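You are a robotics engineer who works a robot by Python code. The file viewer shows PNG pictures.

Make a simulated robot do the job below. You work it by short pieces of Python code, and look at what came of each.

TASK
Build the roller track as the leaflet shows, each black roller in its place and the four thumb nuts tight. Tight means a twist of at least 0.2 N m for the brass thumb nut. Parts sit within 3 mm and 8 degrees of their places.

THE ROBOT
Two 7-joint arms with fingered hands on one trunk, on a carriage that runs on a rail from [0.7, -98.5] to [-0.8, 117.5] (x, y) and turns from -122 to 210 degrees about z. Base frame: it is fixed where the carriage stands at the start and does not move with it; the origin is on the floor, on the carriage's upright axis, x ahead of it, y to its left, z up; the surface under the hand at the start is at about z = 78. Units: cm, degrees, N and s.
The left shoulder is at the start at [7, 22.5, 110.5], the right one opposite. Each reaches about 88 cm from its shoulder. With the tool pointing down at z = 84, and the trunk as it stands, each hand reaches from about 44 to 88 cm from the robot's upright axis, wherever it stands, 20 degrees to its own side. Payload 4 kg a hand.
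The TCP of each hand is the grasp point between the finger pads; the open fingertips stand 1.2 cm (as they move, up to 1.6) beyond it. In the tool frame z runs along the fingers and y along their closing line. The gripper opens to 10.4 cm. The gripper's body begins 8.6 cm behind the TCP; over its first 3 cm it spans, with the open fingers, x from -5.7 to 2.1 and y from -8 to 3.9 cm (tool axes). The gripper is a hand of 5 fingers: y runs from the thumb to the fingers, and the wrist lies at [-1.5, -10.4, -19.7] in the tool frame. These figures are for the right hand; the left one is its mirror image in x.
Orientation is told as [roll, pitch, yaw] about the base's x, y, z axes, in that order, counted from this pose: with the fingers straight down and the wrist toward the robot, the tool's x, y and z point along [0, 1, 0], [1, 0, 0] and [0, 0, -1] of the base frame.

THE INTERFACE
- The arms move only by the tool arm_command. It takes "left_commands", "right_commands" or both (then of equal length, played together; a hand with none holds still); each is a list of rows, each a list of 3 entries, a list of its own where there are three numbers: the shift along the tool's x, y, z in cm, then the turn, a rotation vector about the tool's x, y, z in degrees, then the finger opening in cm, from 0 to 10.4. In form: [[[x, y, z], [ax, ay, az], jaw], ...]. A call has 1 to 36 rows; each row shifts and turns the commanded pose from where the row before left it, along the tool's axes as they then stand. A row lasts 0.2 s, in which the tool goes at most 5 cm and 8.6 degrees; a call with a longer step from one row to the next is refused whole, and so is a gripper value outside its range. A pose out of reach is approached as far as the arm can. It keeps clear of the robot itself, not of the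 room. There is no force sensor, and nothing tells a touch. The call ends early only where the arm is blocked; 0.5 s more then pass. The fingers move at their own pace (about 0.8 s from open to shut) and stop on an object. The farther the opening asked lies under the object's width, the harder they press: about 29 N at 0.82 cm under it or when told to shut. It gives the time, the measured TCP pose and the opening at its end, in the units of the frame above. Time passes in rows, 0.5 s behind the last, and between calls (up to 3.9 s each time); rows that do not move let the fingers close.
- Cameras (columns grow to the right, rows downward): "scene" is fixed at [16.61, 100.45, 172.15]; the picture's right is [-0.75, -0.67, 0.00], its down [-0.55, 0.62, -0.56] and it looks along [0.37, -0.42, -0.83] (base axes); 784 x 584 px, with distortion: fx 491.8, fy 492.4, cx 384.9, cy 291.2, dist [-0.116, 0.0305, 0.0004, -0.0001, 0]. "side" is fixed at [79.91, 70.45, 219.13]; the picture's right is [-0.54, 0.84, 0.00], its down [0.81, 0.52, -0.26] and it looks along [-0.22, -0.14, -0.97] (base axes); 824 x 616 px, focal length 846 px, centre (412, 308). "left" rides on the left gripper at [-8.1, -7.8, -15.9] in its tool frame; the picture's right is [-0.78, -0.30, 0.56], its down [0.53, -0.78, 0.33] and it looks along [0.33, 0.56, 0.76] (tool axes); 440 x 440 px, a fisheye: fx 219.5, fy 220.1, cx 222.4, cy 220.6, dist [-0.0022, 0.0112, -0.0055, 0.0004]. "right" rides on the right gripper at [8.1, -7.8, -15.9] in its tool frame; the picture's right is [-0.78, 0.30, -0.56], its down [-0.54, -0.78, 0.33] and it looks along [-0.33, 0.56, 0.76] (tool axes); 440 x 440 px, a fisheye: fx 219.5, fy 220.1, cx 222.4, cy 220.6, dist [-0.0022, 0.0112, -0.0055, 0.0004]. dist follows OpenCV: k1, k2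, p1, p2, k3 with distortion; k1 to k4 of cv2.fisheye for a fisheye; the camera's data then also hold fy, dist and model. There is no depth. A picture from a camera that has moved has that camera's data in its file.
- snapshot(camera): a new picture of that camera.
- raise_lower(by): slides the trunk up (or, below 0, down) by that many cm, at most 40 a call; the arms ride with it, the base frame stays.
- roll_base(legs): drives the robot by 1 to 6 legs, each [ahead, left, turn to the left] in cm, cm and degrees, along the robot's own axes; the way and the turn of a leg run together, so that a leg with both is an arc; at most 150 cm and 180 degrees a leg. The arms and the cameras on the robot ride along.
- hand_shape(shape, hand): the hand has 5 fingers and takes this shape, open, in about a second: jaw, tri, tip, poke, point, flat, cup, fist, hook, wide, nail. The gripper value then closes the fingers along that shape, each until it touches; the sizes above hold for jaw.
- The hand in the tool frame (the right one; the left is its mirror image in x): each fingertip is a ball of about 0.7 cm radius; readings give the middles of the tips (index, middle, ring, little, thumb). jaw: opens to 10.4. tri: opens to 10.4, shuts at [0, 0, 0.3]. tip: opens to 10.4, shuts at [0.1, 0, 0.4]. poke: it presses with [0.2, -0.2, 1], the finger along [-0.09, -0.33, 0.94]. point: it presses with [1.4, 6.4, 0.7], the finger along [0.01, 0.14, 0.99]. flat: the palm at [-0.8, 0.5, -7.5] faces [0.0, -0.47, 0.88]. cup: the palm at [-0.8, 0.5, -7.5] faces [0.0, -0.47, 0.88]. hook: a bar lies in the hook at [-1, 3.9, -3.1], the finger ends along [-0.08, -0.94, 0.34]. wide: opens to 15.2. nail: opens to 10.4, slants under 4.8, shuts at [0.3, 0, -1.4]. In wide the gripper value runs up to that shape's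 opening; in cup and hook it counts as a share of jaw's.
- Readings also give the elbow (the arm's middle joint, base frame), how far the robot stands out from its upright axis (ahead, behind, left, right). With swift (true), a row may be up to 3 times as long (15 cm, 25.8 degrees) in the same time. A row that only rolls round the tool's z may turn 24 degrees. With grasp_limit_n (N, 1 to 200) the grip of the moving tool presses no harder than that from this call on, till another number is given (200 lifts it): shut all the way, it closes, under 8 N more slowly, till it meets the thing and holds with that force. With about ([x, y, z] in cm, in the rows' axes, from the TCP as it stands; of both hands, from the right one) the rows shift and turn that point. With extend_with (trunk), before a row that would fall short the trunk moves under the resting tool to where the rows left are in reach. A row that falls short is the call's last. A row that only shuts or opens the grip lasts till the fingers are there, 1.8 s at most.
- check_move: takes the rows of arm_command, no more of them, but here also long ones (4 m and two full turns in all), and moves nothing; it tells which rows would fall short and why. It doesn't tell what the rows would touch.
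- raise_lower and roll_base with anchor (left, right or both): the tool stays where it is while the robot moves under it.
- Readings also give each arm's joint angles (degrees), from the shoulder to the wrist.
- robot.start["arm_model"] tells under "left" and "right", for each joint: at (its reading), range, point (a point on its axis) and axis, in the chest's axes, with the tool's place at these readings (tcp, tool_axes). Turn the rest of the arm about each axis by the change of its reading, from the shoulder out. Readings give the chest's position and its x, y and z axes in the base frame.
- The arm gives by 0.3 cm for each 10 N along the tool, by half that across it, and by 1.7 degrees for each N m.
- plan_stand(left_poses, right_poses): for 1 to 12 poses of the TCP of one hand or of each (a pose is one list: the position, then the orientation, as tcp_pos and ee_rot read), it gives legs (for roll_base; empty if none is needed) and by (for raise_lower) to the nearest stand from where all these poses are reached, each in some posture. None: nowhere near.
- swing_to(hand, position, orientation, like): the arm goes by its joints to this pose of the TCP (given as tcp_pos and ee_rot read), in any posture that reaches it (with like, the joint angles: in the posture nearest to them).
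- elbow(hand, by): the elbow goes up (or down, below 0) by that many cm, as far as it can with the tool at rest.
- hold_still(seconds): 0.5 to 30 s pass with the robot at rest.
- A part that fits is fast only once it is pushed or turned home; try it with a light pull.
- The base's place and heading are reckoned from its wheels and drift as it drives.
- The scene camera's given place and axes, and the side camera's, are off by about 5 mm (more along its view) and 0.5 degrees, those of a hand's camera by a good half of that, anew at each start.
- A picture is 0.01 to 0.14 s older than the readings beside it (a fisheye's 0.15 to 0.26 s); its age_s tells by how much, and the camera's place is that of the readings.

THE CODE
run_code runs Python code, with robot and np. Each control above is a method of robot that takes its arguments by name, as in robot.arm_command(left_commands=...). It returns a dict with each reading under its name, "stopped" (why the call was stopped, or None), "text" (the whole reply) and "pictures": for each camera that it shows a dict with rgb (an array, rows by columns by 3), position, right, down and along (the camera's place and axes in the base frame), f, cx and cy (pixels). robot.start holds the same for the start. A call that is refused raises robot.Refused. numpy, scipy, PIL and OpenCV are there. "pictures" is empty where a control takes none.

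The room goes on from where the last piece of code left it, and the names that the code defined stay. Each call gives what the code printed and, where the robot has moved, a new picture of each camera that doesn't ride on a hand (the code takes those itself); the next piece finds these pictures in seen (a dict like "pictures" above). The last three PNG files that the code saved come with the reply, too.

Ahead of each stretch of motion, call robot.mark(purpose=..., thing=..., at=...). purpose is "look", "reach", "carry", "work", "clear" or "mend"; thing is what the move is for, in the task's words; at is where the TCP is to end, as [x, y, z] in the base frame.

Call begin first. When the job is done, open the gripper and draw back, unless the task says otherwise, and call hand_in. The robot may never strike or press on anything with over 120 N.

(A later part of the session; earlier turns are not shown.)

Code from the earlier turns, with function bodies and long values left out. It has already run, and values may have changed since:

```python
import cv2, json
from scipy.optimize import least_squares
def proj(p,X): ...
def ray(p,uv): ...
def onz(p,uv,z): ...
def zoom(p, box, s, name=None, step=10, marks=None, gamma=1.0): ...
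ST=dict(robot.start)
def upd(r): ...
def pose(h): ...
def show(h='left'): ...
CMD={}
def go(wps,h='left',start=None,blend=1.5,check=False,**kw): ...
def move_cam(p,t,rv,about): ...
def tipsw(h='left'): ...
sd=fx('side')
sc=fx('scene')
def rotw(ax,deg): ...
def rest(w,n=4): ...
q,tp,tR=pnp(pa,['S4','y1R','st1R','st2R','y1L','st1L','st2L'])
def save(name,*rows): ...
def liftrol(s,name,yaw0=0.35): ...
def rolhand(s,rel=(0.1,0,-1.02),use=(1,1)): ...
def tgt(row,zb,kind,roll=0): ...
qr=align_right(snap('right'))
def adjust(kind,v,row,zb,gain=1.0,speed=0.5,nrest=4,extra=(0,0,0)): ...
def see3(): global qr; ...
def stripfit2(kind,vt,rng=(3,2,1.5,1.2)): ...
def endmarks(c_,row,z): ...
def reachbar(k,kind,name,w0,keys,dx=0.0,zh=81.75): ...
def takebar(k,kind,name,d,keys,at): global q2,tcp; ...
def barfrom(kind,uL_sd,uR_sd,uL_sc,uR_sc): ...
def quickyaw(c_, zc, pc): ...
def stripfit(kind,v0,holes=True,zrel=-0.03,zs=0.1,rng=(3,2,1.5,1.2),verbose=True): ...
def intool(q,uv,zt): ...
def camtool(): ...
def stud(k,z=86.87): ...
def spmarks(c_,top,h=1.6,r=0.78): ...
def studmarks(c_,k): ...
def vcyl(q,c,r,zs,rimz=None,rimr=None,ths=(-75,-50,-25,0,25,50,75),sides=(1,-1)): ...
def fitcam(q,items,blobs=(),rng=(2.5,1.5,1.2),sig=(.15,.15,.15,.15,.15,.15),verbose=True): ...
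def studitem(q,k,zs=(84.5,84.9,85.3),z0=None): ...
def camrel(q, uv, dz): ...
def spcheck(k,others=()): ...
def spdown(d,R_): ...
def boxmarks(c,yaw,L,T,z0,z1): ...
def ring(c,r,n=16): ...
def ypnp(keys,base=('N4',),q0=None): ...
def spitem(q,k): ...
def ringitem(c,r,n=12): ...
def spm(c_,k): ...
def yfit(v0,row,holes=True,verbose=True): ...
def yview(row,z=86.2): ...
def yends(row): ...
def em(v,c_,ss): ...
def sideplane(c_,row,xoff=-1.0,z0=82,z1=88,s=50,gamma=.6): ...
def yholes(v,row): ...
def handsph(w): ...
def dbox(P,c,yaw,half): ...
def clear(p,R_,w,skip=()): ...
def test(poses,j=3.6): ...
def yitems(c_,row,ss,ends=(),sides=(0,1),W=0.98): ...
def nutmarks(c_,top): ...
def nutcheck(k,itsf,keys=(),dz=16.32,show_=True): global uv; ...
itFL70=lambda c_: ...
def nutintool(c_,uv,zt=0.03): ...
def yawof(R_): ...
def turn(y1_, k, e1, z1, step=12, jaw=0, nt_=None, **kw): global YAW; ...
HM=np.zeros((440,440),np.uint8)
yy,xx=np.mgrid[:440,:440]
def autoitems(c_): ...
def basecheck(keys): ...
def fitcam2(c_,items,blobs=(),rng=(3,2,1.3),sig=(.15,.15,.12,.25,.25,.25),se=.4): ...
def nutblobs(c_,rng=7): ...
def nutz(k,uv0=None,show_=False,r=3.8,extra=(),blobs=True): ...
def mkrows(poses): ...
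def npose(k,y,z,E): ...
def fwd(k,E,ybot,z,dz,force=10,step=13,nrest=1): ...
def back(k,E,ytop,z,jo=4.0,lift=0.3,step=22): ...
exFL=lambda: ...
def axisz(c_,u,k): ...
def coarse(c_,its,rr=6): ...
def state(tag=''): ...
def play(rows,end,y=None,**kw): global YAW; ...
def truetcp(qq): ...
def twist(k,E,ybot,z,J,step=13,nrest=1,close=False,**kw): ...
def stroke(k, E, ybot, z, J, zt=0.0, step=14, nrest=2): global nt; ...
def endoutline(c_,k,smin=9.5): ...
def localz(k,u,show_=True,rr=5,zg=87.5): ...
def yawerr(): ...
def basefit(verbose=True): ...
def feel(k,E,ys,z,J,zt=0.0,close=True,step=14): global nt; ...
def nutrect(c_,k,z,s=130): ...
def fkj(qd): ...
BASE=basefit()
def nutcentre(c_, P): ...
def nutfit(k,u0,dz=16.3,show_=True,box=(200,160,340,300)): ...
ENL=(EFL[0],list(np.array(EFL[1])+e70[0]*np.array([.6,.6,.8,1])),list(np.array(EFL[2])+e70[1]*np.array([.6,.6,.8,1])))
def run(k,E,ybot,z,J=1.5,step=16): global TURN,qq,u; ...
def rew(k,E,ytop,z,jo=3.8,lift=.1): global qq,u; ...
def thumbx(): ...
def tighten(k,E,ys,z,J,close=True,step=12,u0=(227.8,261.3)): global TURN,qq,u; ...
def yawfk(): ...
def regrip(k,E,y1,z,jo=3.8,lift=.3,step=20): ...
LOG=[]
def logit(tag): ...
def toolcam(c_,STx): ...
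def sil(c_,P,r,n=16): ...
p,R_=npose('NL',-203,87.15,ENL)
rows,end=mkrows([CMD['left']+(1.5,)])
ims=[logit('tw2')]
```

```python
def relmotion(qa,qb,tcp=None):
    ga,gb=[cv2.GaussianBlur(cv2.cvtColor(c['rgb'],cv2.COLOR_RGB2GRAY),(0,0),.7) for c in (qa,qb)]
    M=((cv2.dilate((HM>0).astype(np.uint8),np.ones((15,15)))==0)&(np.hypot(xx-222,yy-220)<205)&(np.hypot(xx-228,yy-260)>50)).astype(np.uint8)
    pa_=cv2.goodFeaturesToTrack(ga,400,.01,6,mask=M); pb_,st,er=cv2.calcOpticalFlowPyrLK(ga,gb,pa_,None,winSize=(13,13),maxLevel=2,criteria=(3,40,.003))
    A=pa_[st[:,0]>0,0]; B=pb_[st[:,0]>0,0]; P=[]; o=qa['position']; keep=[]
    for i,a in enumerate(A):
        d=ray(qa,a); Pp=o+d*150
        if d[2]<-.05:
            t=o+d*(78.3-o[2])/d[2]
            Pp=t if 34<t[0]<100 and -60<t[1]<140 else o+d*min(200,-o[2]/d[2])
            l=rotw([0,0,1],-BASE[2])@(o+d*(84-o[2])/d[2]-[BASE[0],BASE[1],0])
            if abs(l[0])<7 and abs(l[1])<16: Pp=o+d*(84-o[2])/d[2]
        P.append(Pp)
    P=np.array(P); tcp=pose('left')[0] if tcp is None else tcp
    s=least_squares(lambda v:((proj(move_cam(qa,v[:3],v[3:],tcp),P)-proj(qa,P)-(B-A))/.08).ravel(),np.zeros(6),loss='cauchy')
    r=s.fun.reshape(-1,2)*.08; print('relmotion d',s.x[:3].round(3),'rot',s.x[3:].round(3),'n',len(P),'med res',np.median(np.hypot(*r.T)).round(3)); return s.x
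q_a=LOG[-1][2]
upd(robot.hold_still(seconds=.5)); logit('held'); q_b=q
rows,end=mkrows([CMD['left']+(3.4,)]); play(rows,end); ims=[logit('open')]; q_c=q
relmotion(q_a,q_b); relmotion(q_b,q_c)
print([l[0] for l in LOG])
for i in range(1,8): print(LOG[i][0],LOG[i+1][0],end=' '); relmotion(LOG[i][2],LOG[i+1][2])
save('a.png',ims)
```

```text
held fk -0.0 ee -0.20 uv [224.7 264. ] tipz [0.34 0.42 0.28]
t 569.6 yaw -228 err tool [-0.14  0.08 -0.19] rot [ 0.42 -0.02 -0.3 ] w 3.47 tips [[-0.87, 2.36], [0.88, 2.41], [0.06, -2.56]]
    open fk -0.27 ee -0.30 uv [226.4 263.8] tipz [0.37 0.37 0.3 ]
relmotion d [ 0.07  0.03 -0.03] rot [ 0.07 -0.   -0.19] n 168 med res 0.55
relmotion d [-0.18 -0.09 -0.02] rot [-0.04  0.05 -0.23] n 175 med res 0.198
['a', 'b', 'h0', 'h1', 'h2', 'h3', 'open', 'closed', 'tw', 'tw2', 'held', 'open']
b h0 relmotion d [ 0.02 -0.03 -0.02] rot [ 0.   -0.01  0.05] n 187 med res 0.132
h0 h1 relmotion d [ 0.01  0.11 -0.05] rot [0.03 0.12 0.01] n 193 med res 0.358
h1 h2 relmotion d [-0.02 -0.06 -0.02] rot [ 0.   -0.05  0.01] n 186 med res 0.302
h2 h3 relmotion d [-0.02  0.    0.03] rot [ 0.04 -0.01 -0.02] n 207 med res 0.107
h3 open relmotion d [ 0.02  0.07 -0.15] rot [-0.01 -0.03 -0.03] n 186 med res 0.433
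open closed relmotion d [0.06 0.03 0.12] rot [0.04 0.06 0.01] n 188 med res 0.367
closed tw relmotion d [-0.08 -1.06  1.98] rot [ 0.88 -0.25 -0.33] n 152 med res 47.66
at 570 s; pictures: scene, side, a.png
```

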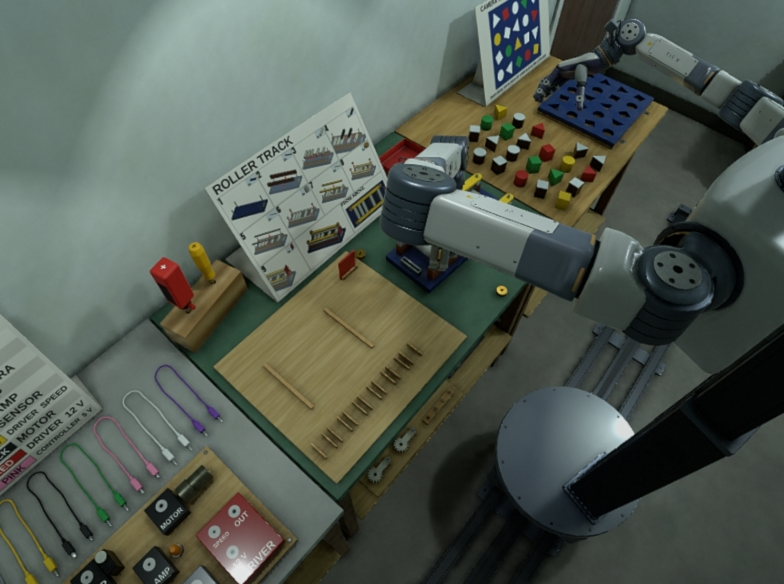

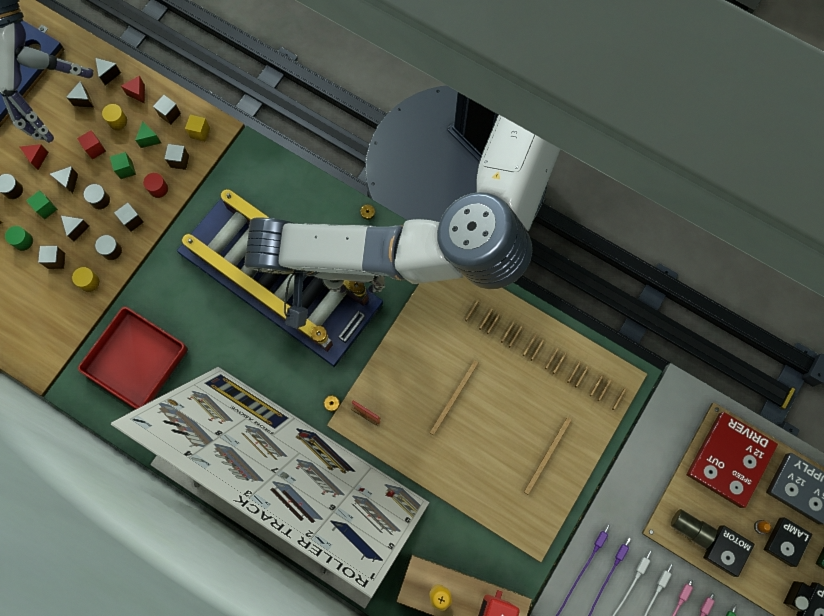

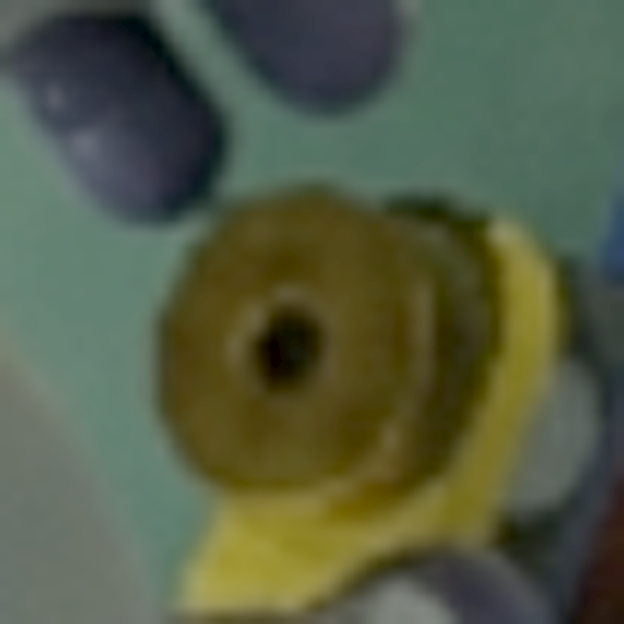

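```python
nt=np.array([.05,.05,0])
regrip('NL',ENL,-178,86.75,jo=3.6,lift=.0); ims=[logit('open')]
rows,end=mkrows([CMD['left']+(1.2,)]); play(rows,end); ims.append(logit('closed'))
relmotion(LOG[-2][2],LOG[-1][2])
twist('NL',ENL,-186,86.75,1.2,step=4,nrest=1); ims.append(logit('tw'))
save('a.png',[cv2.resize(a,None,fx=.9,fy=.9) for a in ims])
```

```text
t 571.0 yaw -178 err tool [-0.08  0.02 -0.23] rot [0.  0.  0.1] w 3.63 tips [[-0.85, 2.56], [0.95, 2.5], [0.02, -2.65]]
    open fk 0.22 ee 0.10 uv [223.7 262.7] tipz [0.42 0.37 0.25]
t 572.3 yaw -178 err tool [-0.45  0.11 -0.59] rot [ 0.4   0.11 -0.3 ] w 1.21 tips [[-0.7, 0.75], [0.9, 1.06], [-1.14, 0.27]]
    closed fk -0.18 ee -0.30 uv [217.4 260.9] tipz [ 0.11  0.23 -0.44]
relmotion d [-0.31  0.44  0.04] rot [-0.09  0.34  2.56] n 173 med res 0.589
t 573.9 yaw -186 err tool [-0.65  0.42 -0.38] rot [ 0.2  -0.02 -0.  ] w 1.0 tips [[-0.92, 1.17], [0.79, 1.31], [-0.88, 0.19]]
    tw fk 0.22 ee -0.00 uv [219.3 262.3] tipz [ 0.4   0.37 -0.2 ]
at 574 s; pictures: scene, side, a.png
```

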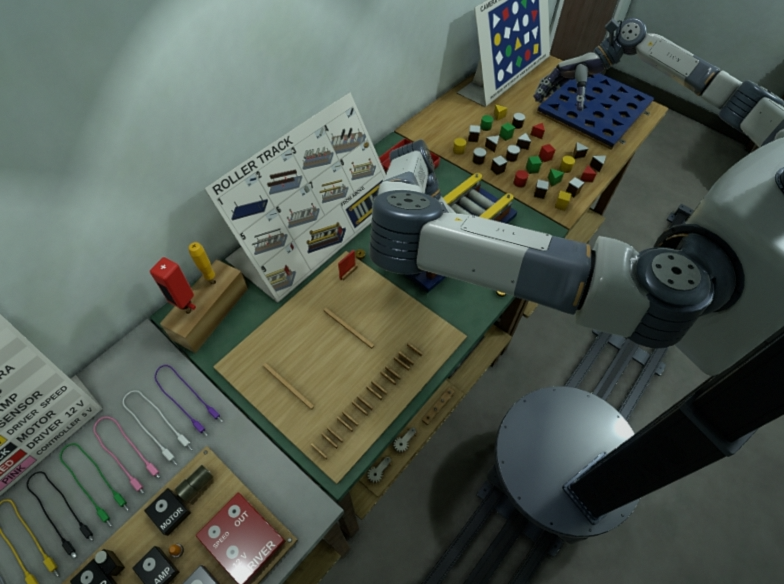

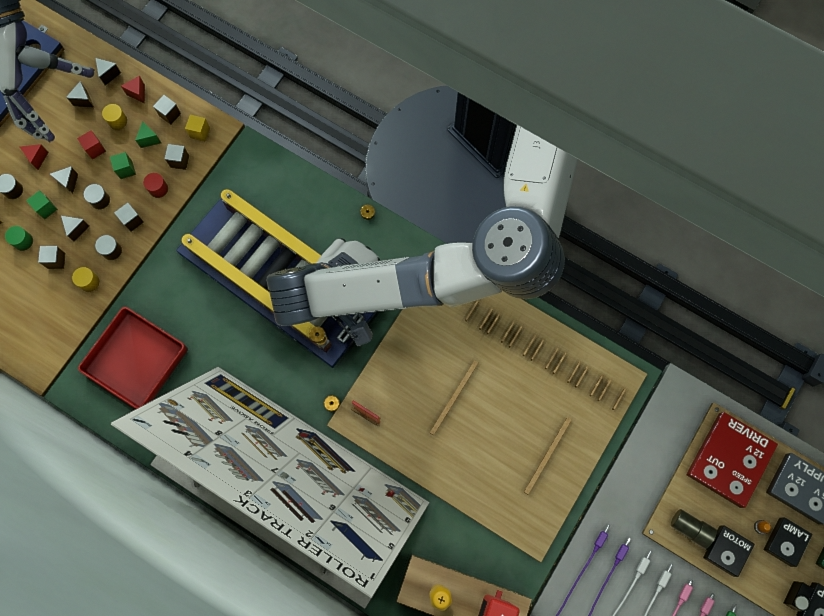

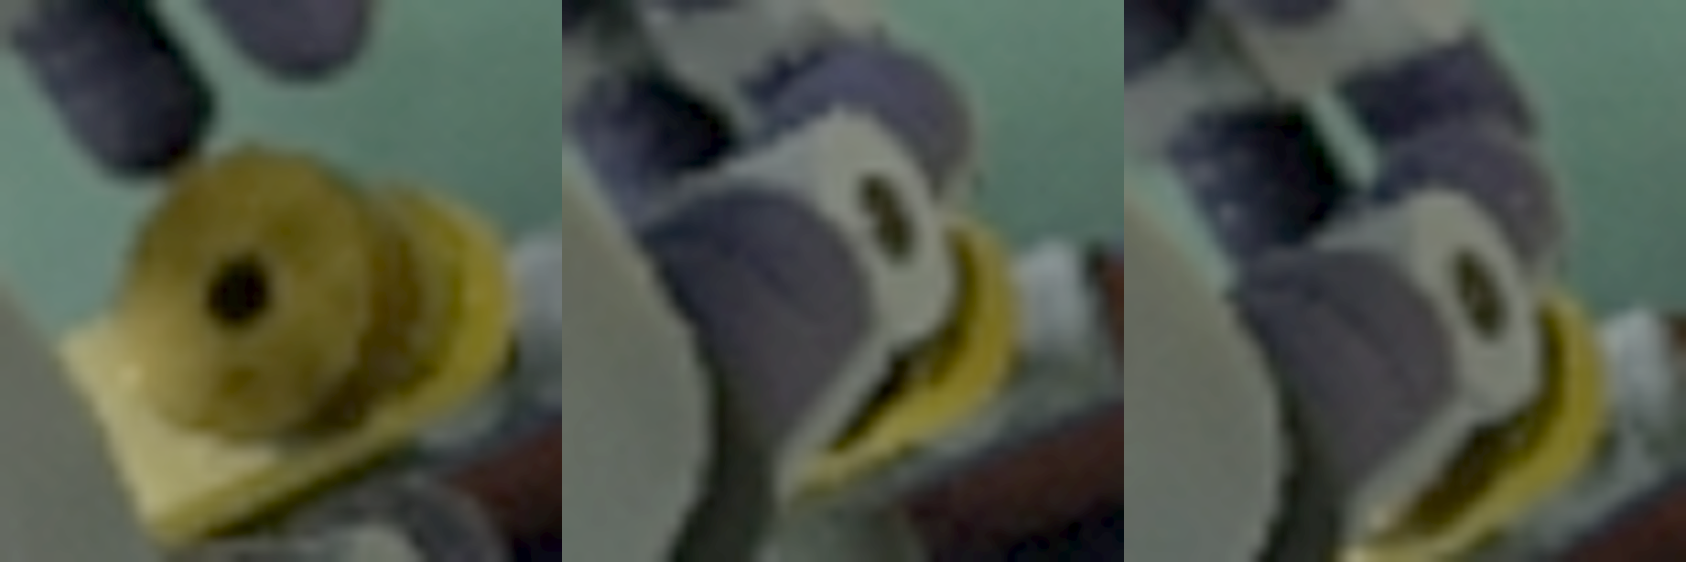

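```python
robot.mark(purpose='mend',thing='brass thumb nut',at=list(stud('NL',87.2)))
p,R_=CMD['left']
rows,end=mkrows([(p,R_,3.6),(p+[0,0,.4],R_,3.6),(p+[0,0,.4],R_,3.6)]); play(rows,end); ims=[logit('open')]
print(basefit()); qq,u=nutfit('NL',(225.5,262.5),show_=False)
save('a.png',ims)
```

```text
t 575.8 yaw -186 err tool [-0.49  0.   -0.25] rot [ 0.08 -0.21  0.4 ] w 3.91 tips [[-0.89, 2.54], [0.92, 2.54], [-0.24, -3.01]]
    open fk 0.68 ee 0.40 uv [234.3 259.6] tipz [0.32 0.25 0.36]
base [56.14 28.24 -5.16] [2, 3] was [55.92 28.32 -3.76]
[56.14 28.24 -5.16]
cam [ 0.02  0.33 -0.04 -0.01 -0.15  0.31] [(1, 0.97), (4, 0.31), (3, 0.2)] [[0.0, 0.2]]
uv [232.17 262.63] rel [ 0.15  0.97 87.35] axis (np.float64(86.19), array([-0.42,  0.48])) tcp [51.65 42.8  87.37] cmd [51.72 42.22 87.15]
at 576 s; pictures: scene, side, a.png
```

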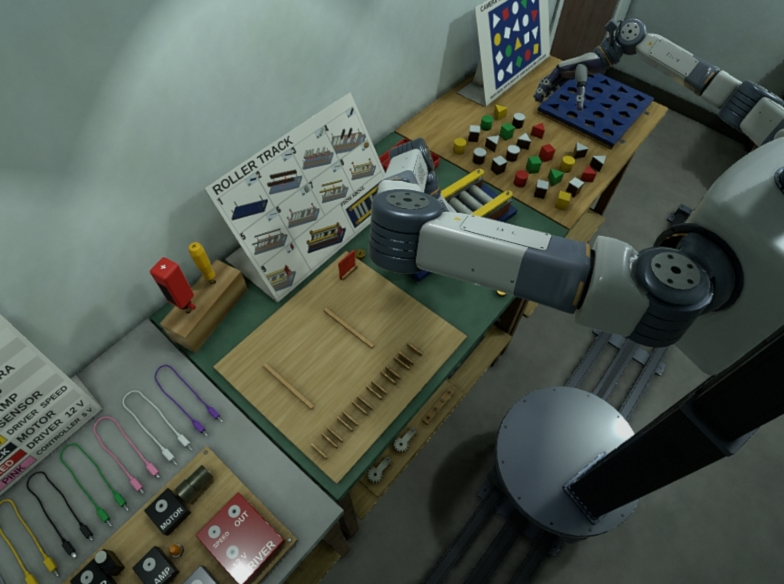

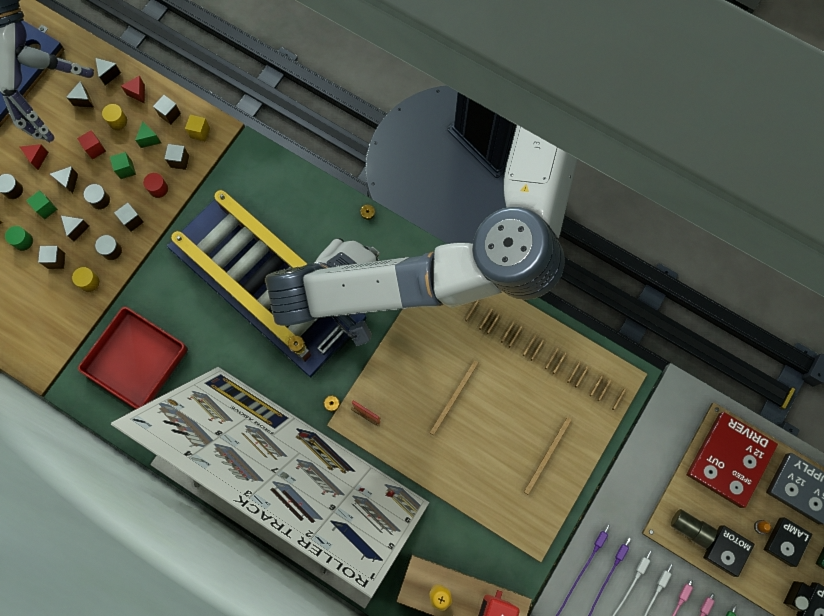

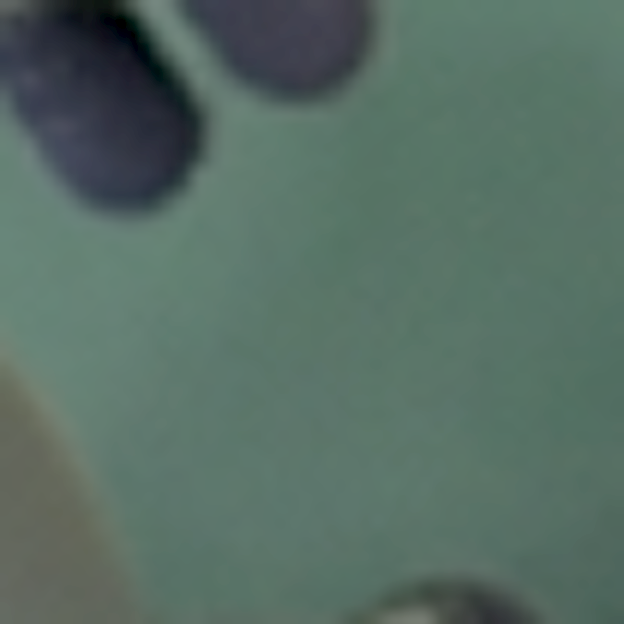

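```python
see3(); show()
zoom(sd,(150,170,400,400),5,'a.png',step=20)
save('b.png',[cv2.resize(q['rgb'],None,fx=2,fy=2),cv2.resize(qr['rgb'],None,fx=2,fy=2)])
zoom(qr,(0,170,180,310),8,'c.png',step=20,gamma=.8)
```

```text
right shift [[-0.20999999344348907, -0.1599999964237213], [-0.3400000035762787, -0.23999999463558197], [-0.4300000071525574, -0.10000000149011612]]
t 575.8 stopped None pos [51.77, 42.7, 87.4] rot [-0.1, 0.2, 174.4] w 3.91 q [85.6, 36.8, -110.5, 79.1, 119.0, -91.1, -133.4] elbow [44.43, 63.9, 119.87] chest [-0.29, 33.17, 122.81]
  tips [[-0.89, 2.54, 0.32], [0.92, 2.54, 0.25], [2.51, -0.82, -5.5], [3.66, -0.82, -6.05], [-0.24, -3.01, 0.36]]
at 576 s; pictures: a.png, b.png, c.png
```

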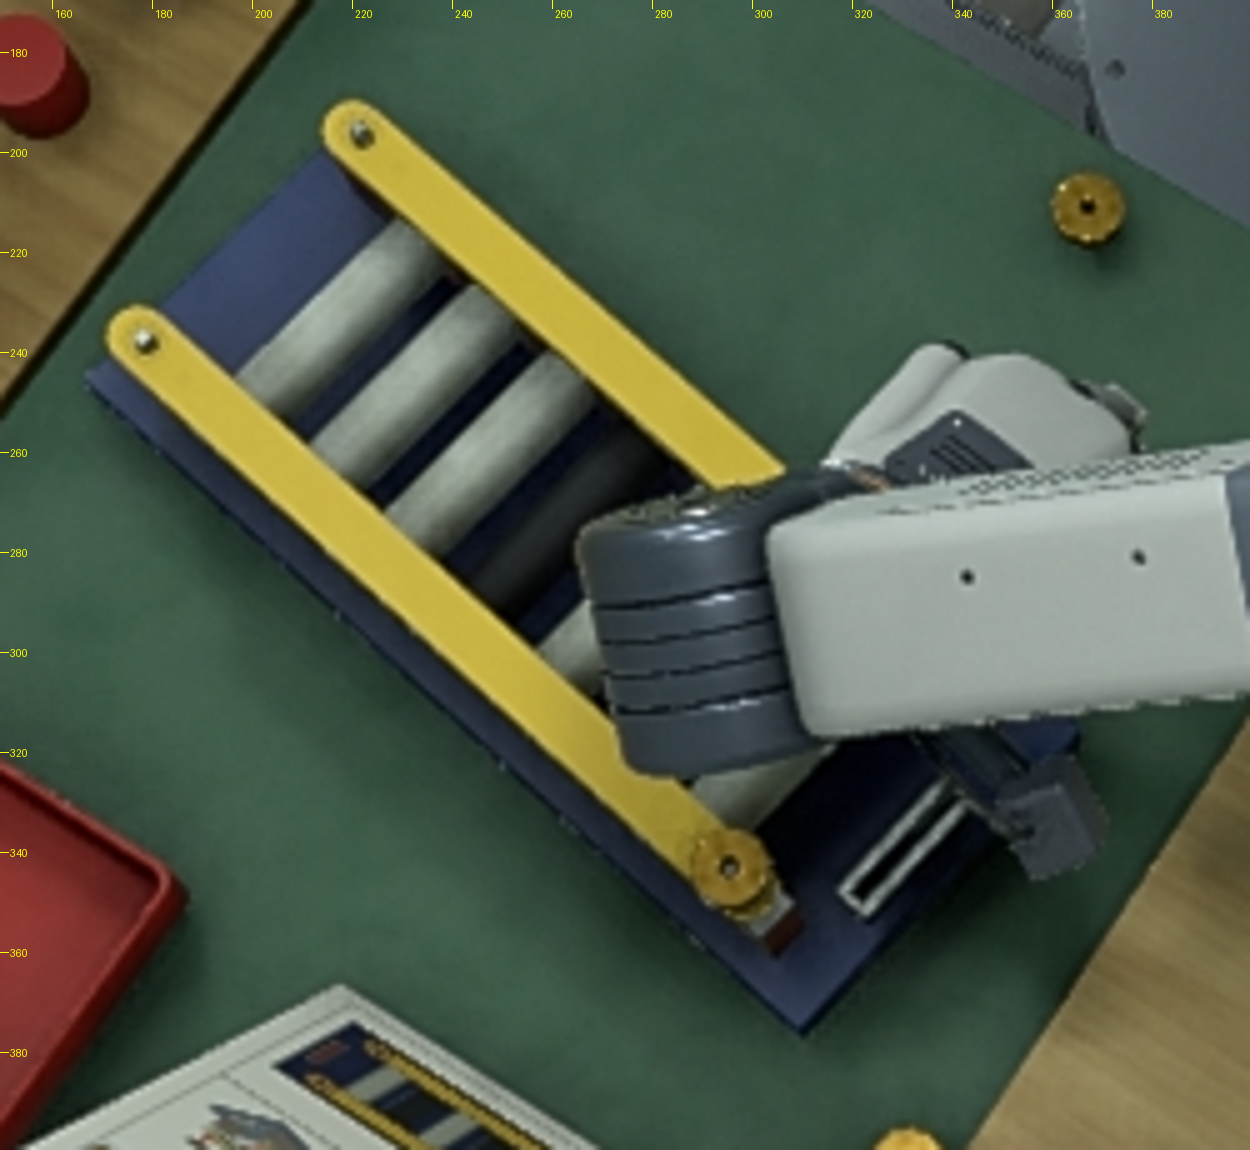

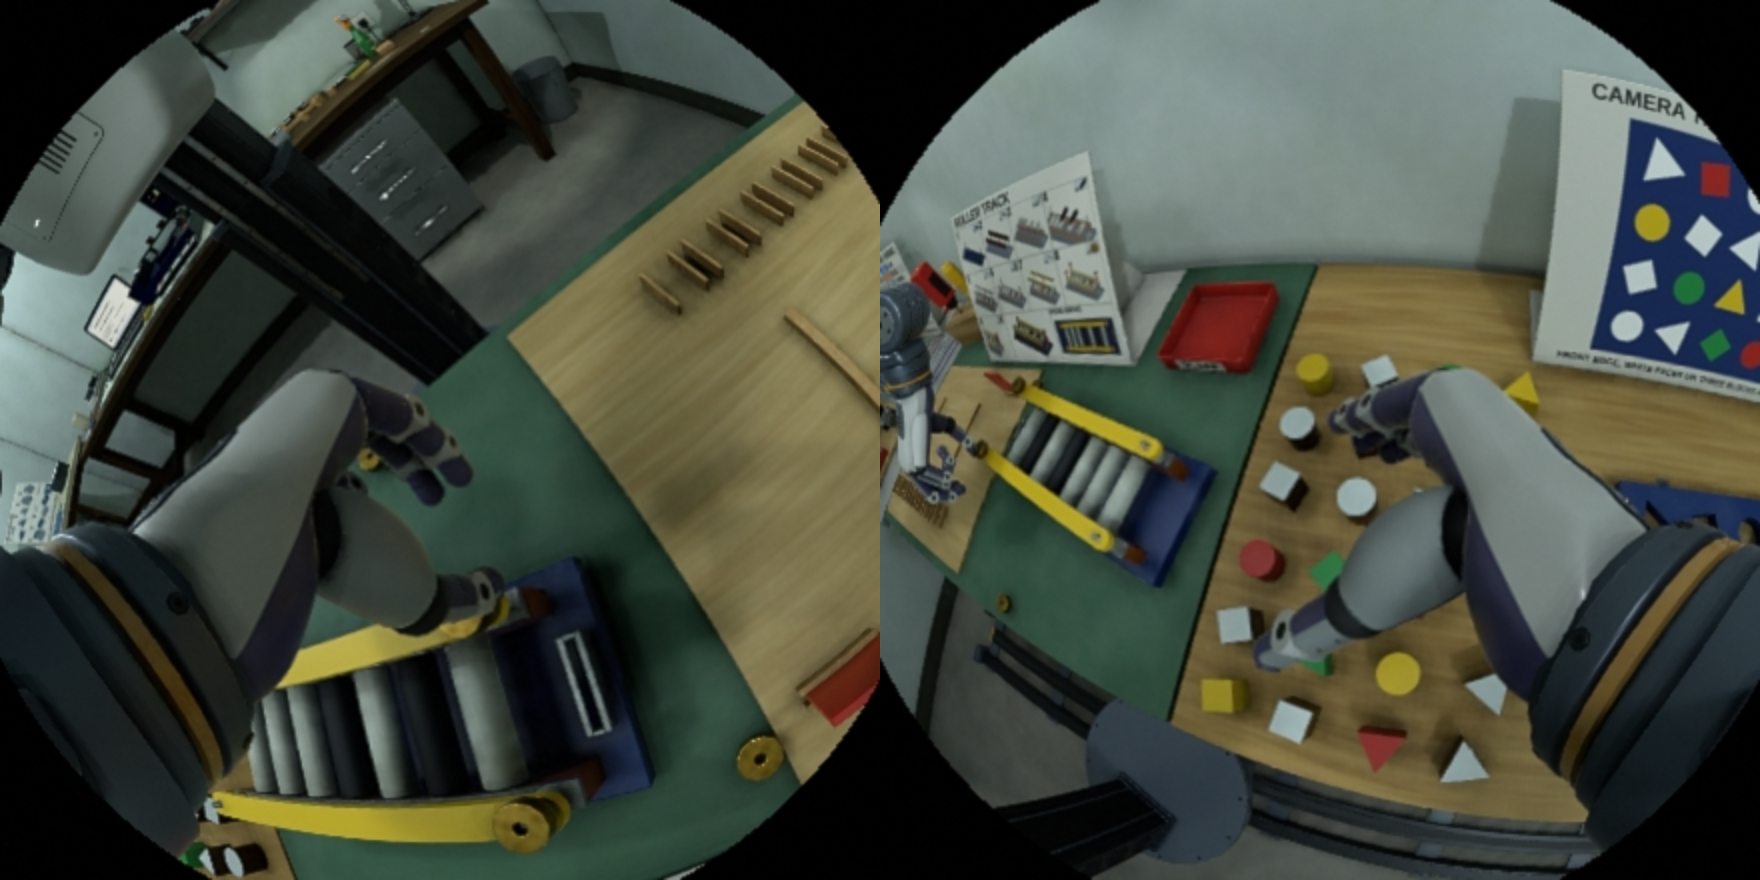

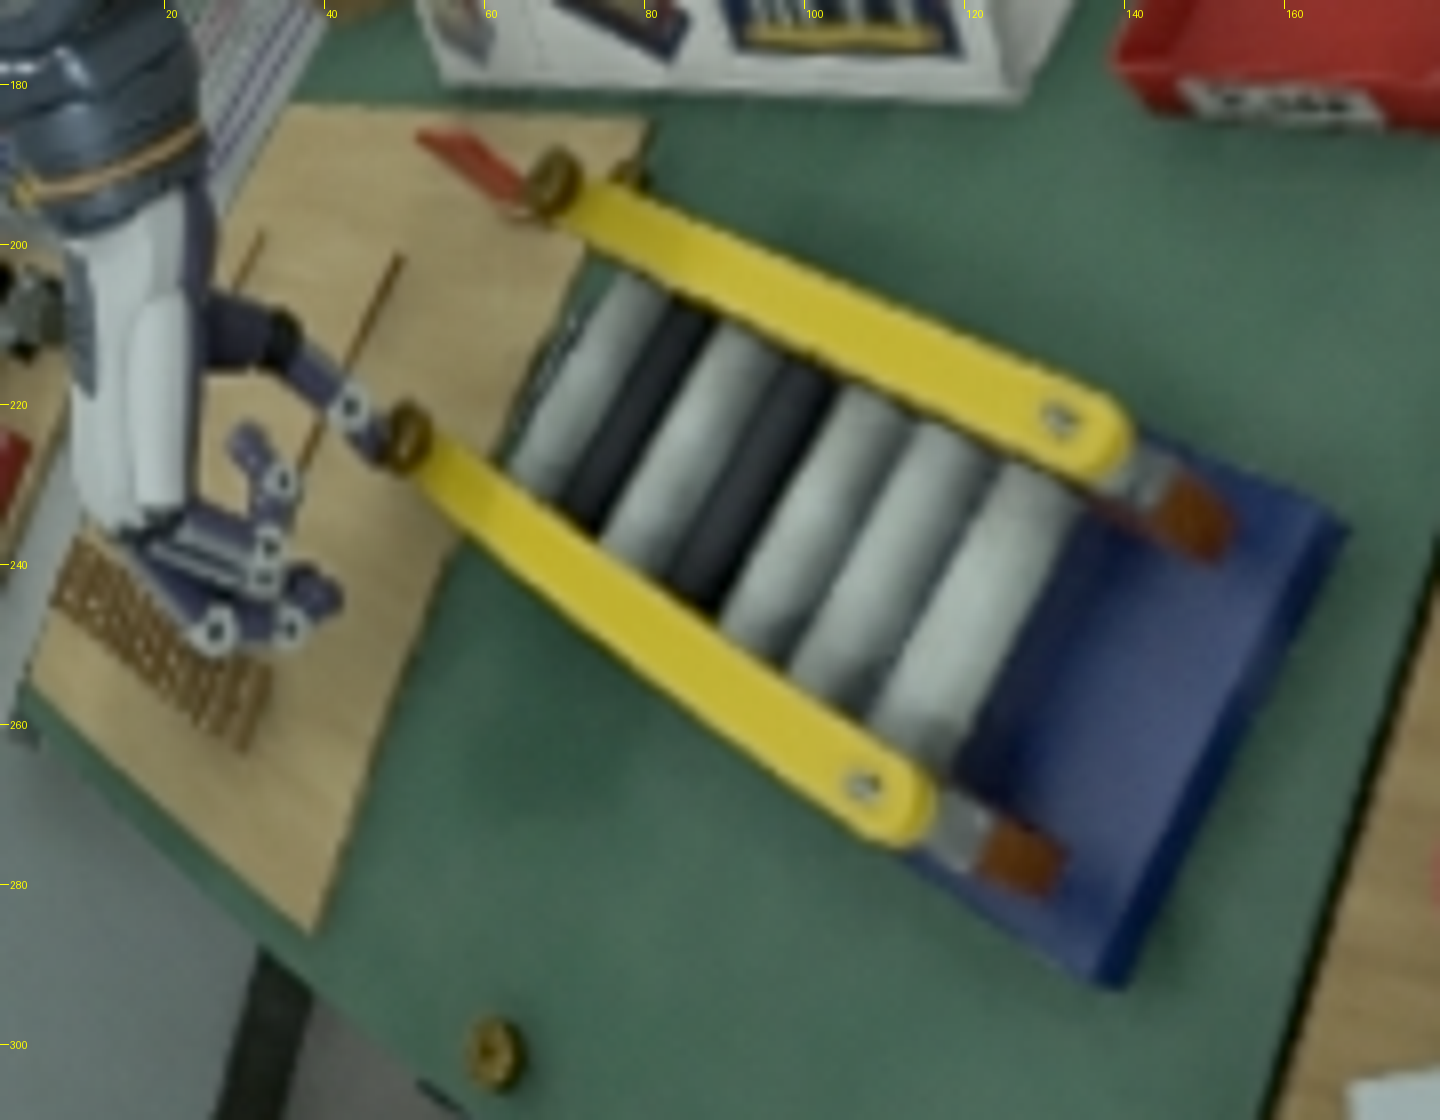

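```python
BASE_OLD=np.array(BASE).copy()
PF=onz(sd,(295.5,343.2),87.35); PFR=onz(sd,(178.3,237.6),86.87); PNR=onz(sd,(221.7,196.0),86.87); print(PF,PFR,PNR,np.linalg.norm((PF-PFR)[:2]),np.linalg.norm(PFR-PNR))
d=PF-PFR; ang=np.degrees(np.arctan2(d[1],d[0]))-90; c=(PF+PNR)/2; BASE=np.array([c[0],c[1],ang]); print(BASE); BASE=basefit()
print('moved',BASE-BASE_OLD,'NL',stud('NL'))
tw=tipsw(); print('tips',tw[[0,1,4]].round(2),'thumb rel NL',(tw[4]-stud('NL',0)).round(2))
ims=[]
for c_,hw,s_ in ((q,30,13),(qr,15,26)):
    P=stud('NL',87.35); u0=proj(c_,P); x0=int(u0[0])-hw; y0=int(u0[1])-hw
    ims.append(np.array(zoom(c_,(x0,y0,x0+2*hw,y0+2*hw),s_,gamma=.65,marks=np.vstack([proj(c_,ring(P,1.2,12)),[u0],[proj(c_,tw[4])]]))))
save('a.png',ims)
def basemarks(c_):
    out=[]
    for k_ in ('FL','NL'): out.append(proj(c_,ring(stud(k_,87.35),1.2,8)))
    for k_ in ('FR','NR'): out.append(proj(c_,stud(k_)[None]))
    Rb_=rotw([0,0,1],BASE[2]); out.append(proj(c_,np.array([[BASE[0],BASE[1],0]])+np.array([[a*7,b*17,z] for a in (1,-1) for b in (1,-1) for z in (80,78)])@Rb_.T))
    return np.vstack(out)
save('b.png',[np.array(zoom(qr,(30,170,180,310),6,step=20,gamma=.8,marks=basemarks(qr))),np.array(zoom(sc,(380,150,530,290),6,step=20,gamma=.8,marks=basemarks(sc)))])
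zoom(q,(90,250,350,440),6,'c.png',step=20,gamma=.7,marks=basemarks(q))
```

```text
[65.03 39.44 87.35] [60.66 12.85 86.87] [50.8  14.56 86.87] 26.95058164654142 10.00850529232939
[57.91 27.   -9.33]
base [57.97 26.88 -9.68] [50, 38] was [57.91 27.   -9.33]
moved [ 2.06 -1.44 -5.91] NL [55.31 41.02 86.87]
tips [[49.33 43.83 87.07]
 [49.15 42.03 87.14]
 [54.79 42.65 87.05]] thumb rel NL [-0.52  1.62 87.05]
at 576 s; pictures: a.png, b.png, c.png
```

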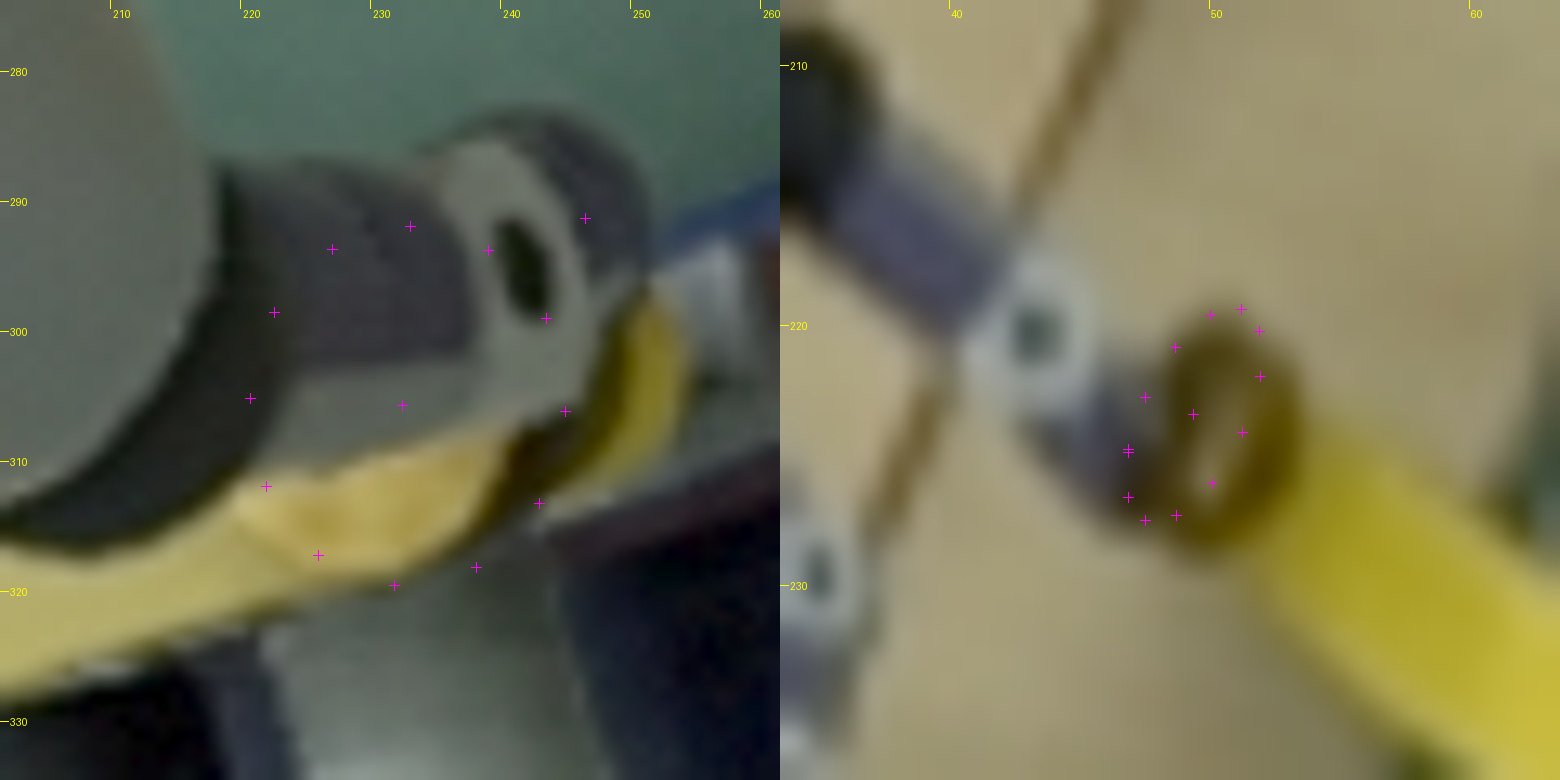

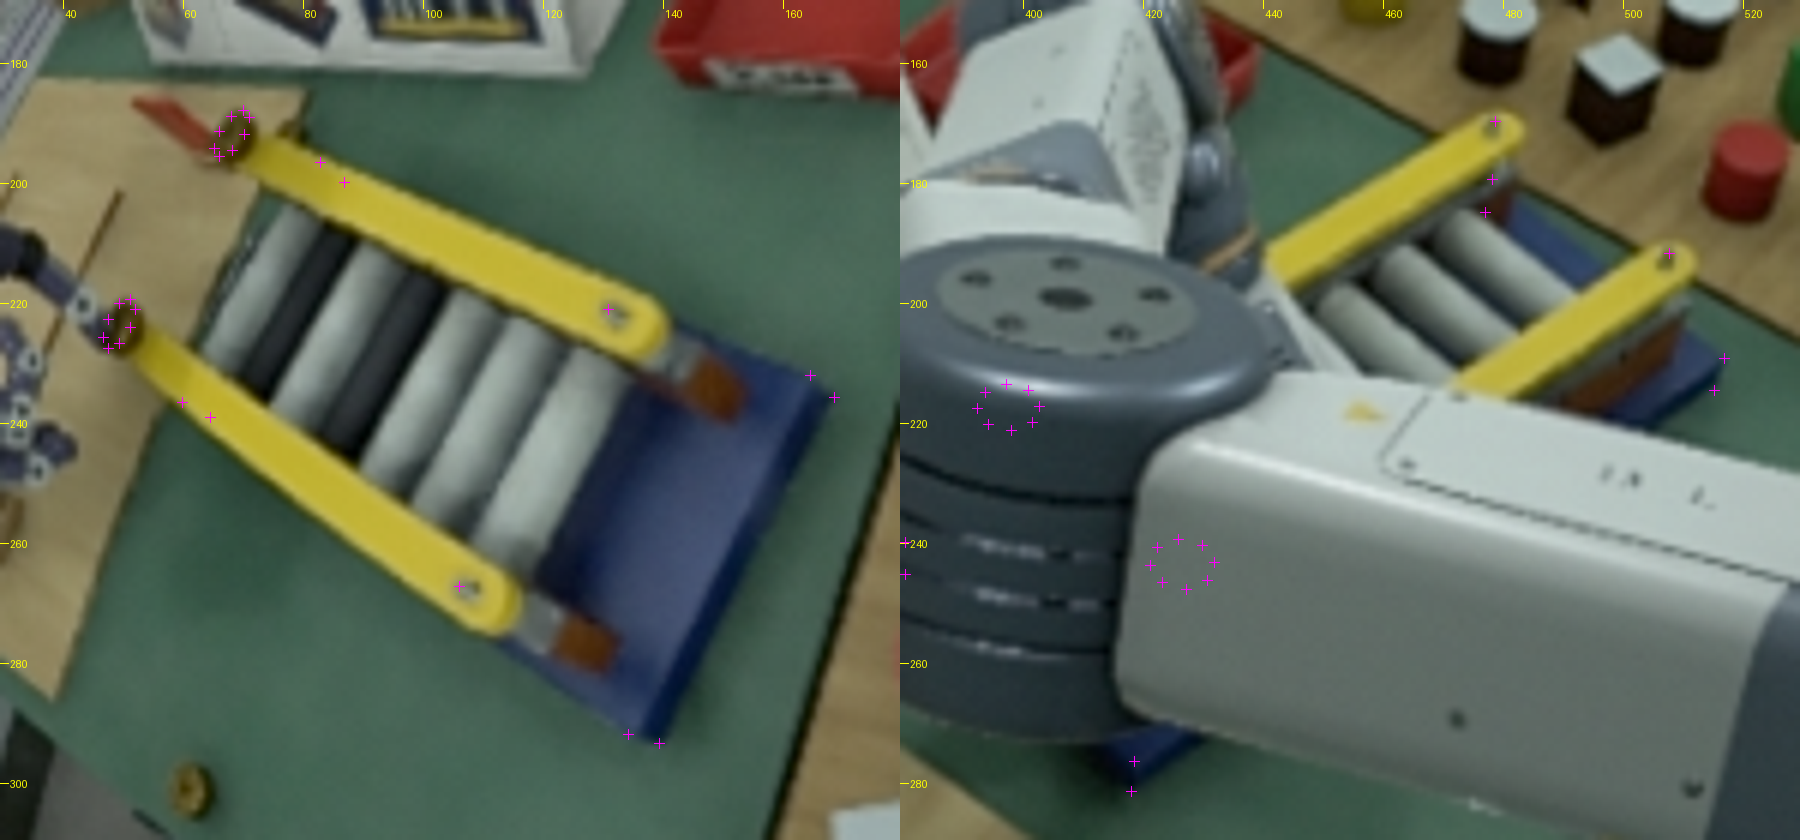

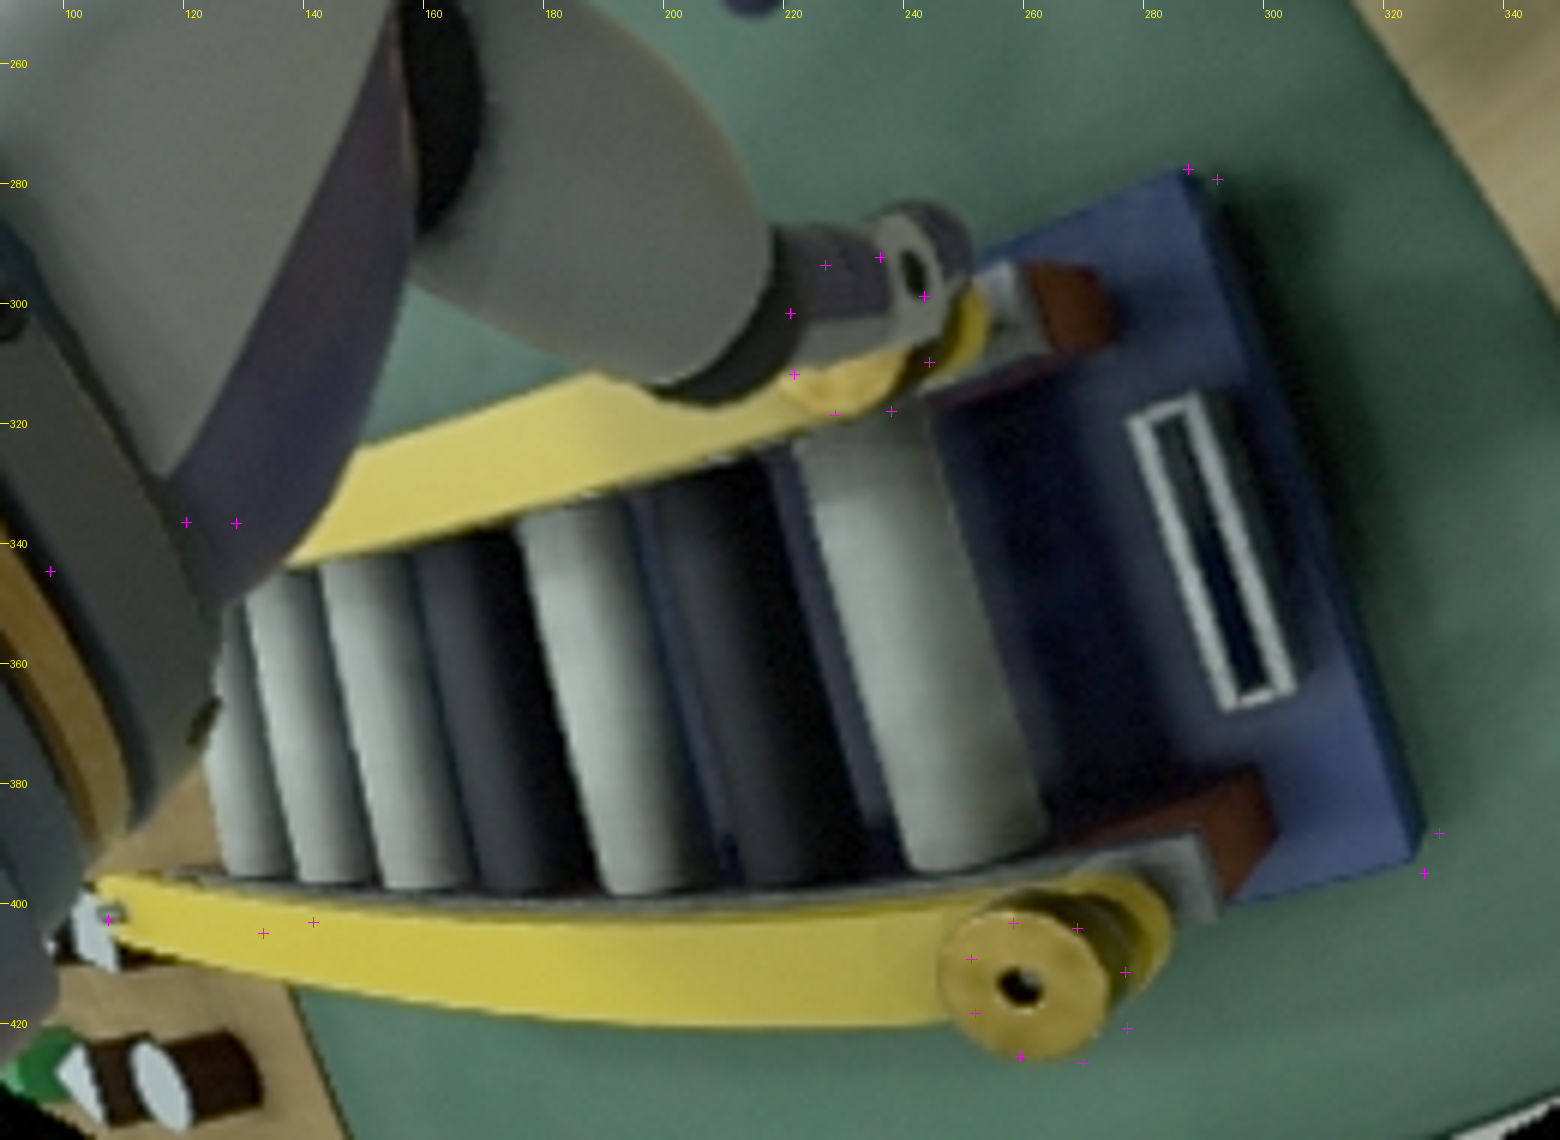

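```python
p,R_=CMD['left']; nt=np.array([.03,.05,0]); ph,Rh=npose('NL',-176,89.3,ENL)
go([(p+[-.3,.8,.05],R_,3.6,.5),(p+[-.4,1.0,2.2],R_,3.6,1.1),(ph,Rh,3.6,1.5)]+rest((ph,Rh,3.6),3),start=CMD['left'],blend=.8); YAW=-176
see3(); BASE=basefit(); qq,u=nutfit('NL',proj(q,stud('NL',87.37)),dz=18.4,box=(180,230,330,400)); print(stud('NL'))
```

```text
rows 9 err [-0.03  0.13  0.27] [ 0.19  0.11 -0.2 ]
t 578.2 stopped None pos [55.2, 41.25, 89.57] rot [-0.2, -0.1, -176.2] w 3.63 q [85.5, 33.7, -107.9, 69.1, 123.1, -93.4, -130.5] elbow [44.99, 62.17, 120.25] chest [-0.23, 32.94, 123.09]
  tips [[-0.89, 2.54, 0.32], [0.92, 2.54, 0.25], [2.51, -0.82, -5.5], [3.66, -0.82, -6.05], [0.05, -2.55, 0.36]]
right shift [[-0.30000001192092896, -0.27000001072883606], [-0.5400000214576721, -0.23999999463558197], [-0.550000011920929, -0.1899999976158142]]
base [57.98 26.87 -9.75] [33, 37] was [57.97 26.88 -9.68]
cam [ 0.25  0.03  0.01  0.09 -0.02 -0.08] [(4, 0.74), (7, 0.14), (1, 0.31), (13, 0.16)] [[0.1, -1.6]]
uv [236.77 266.83] rel [-0.09 -0.09 87.28] axis (np.float64(87.49), array([-0.01,  0.01])) tcp [55.41 41.23 89.41] cmd [55.23 41.12 89.3 ]
[55.34 41.02 86.87]
at 578 s; pictures: scene, side, a.png
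```

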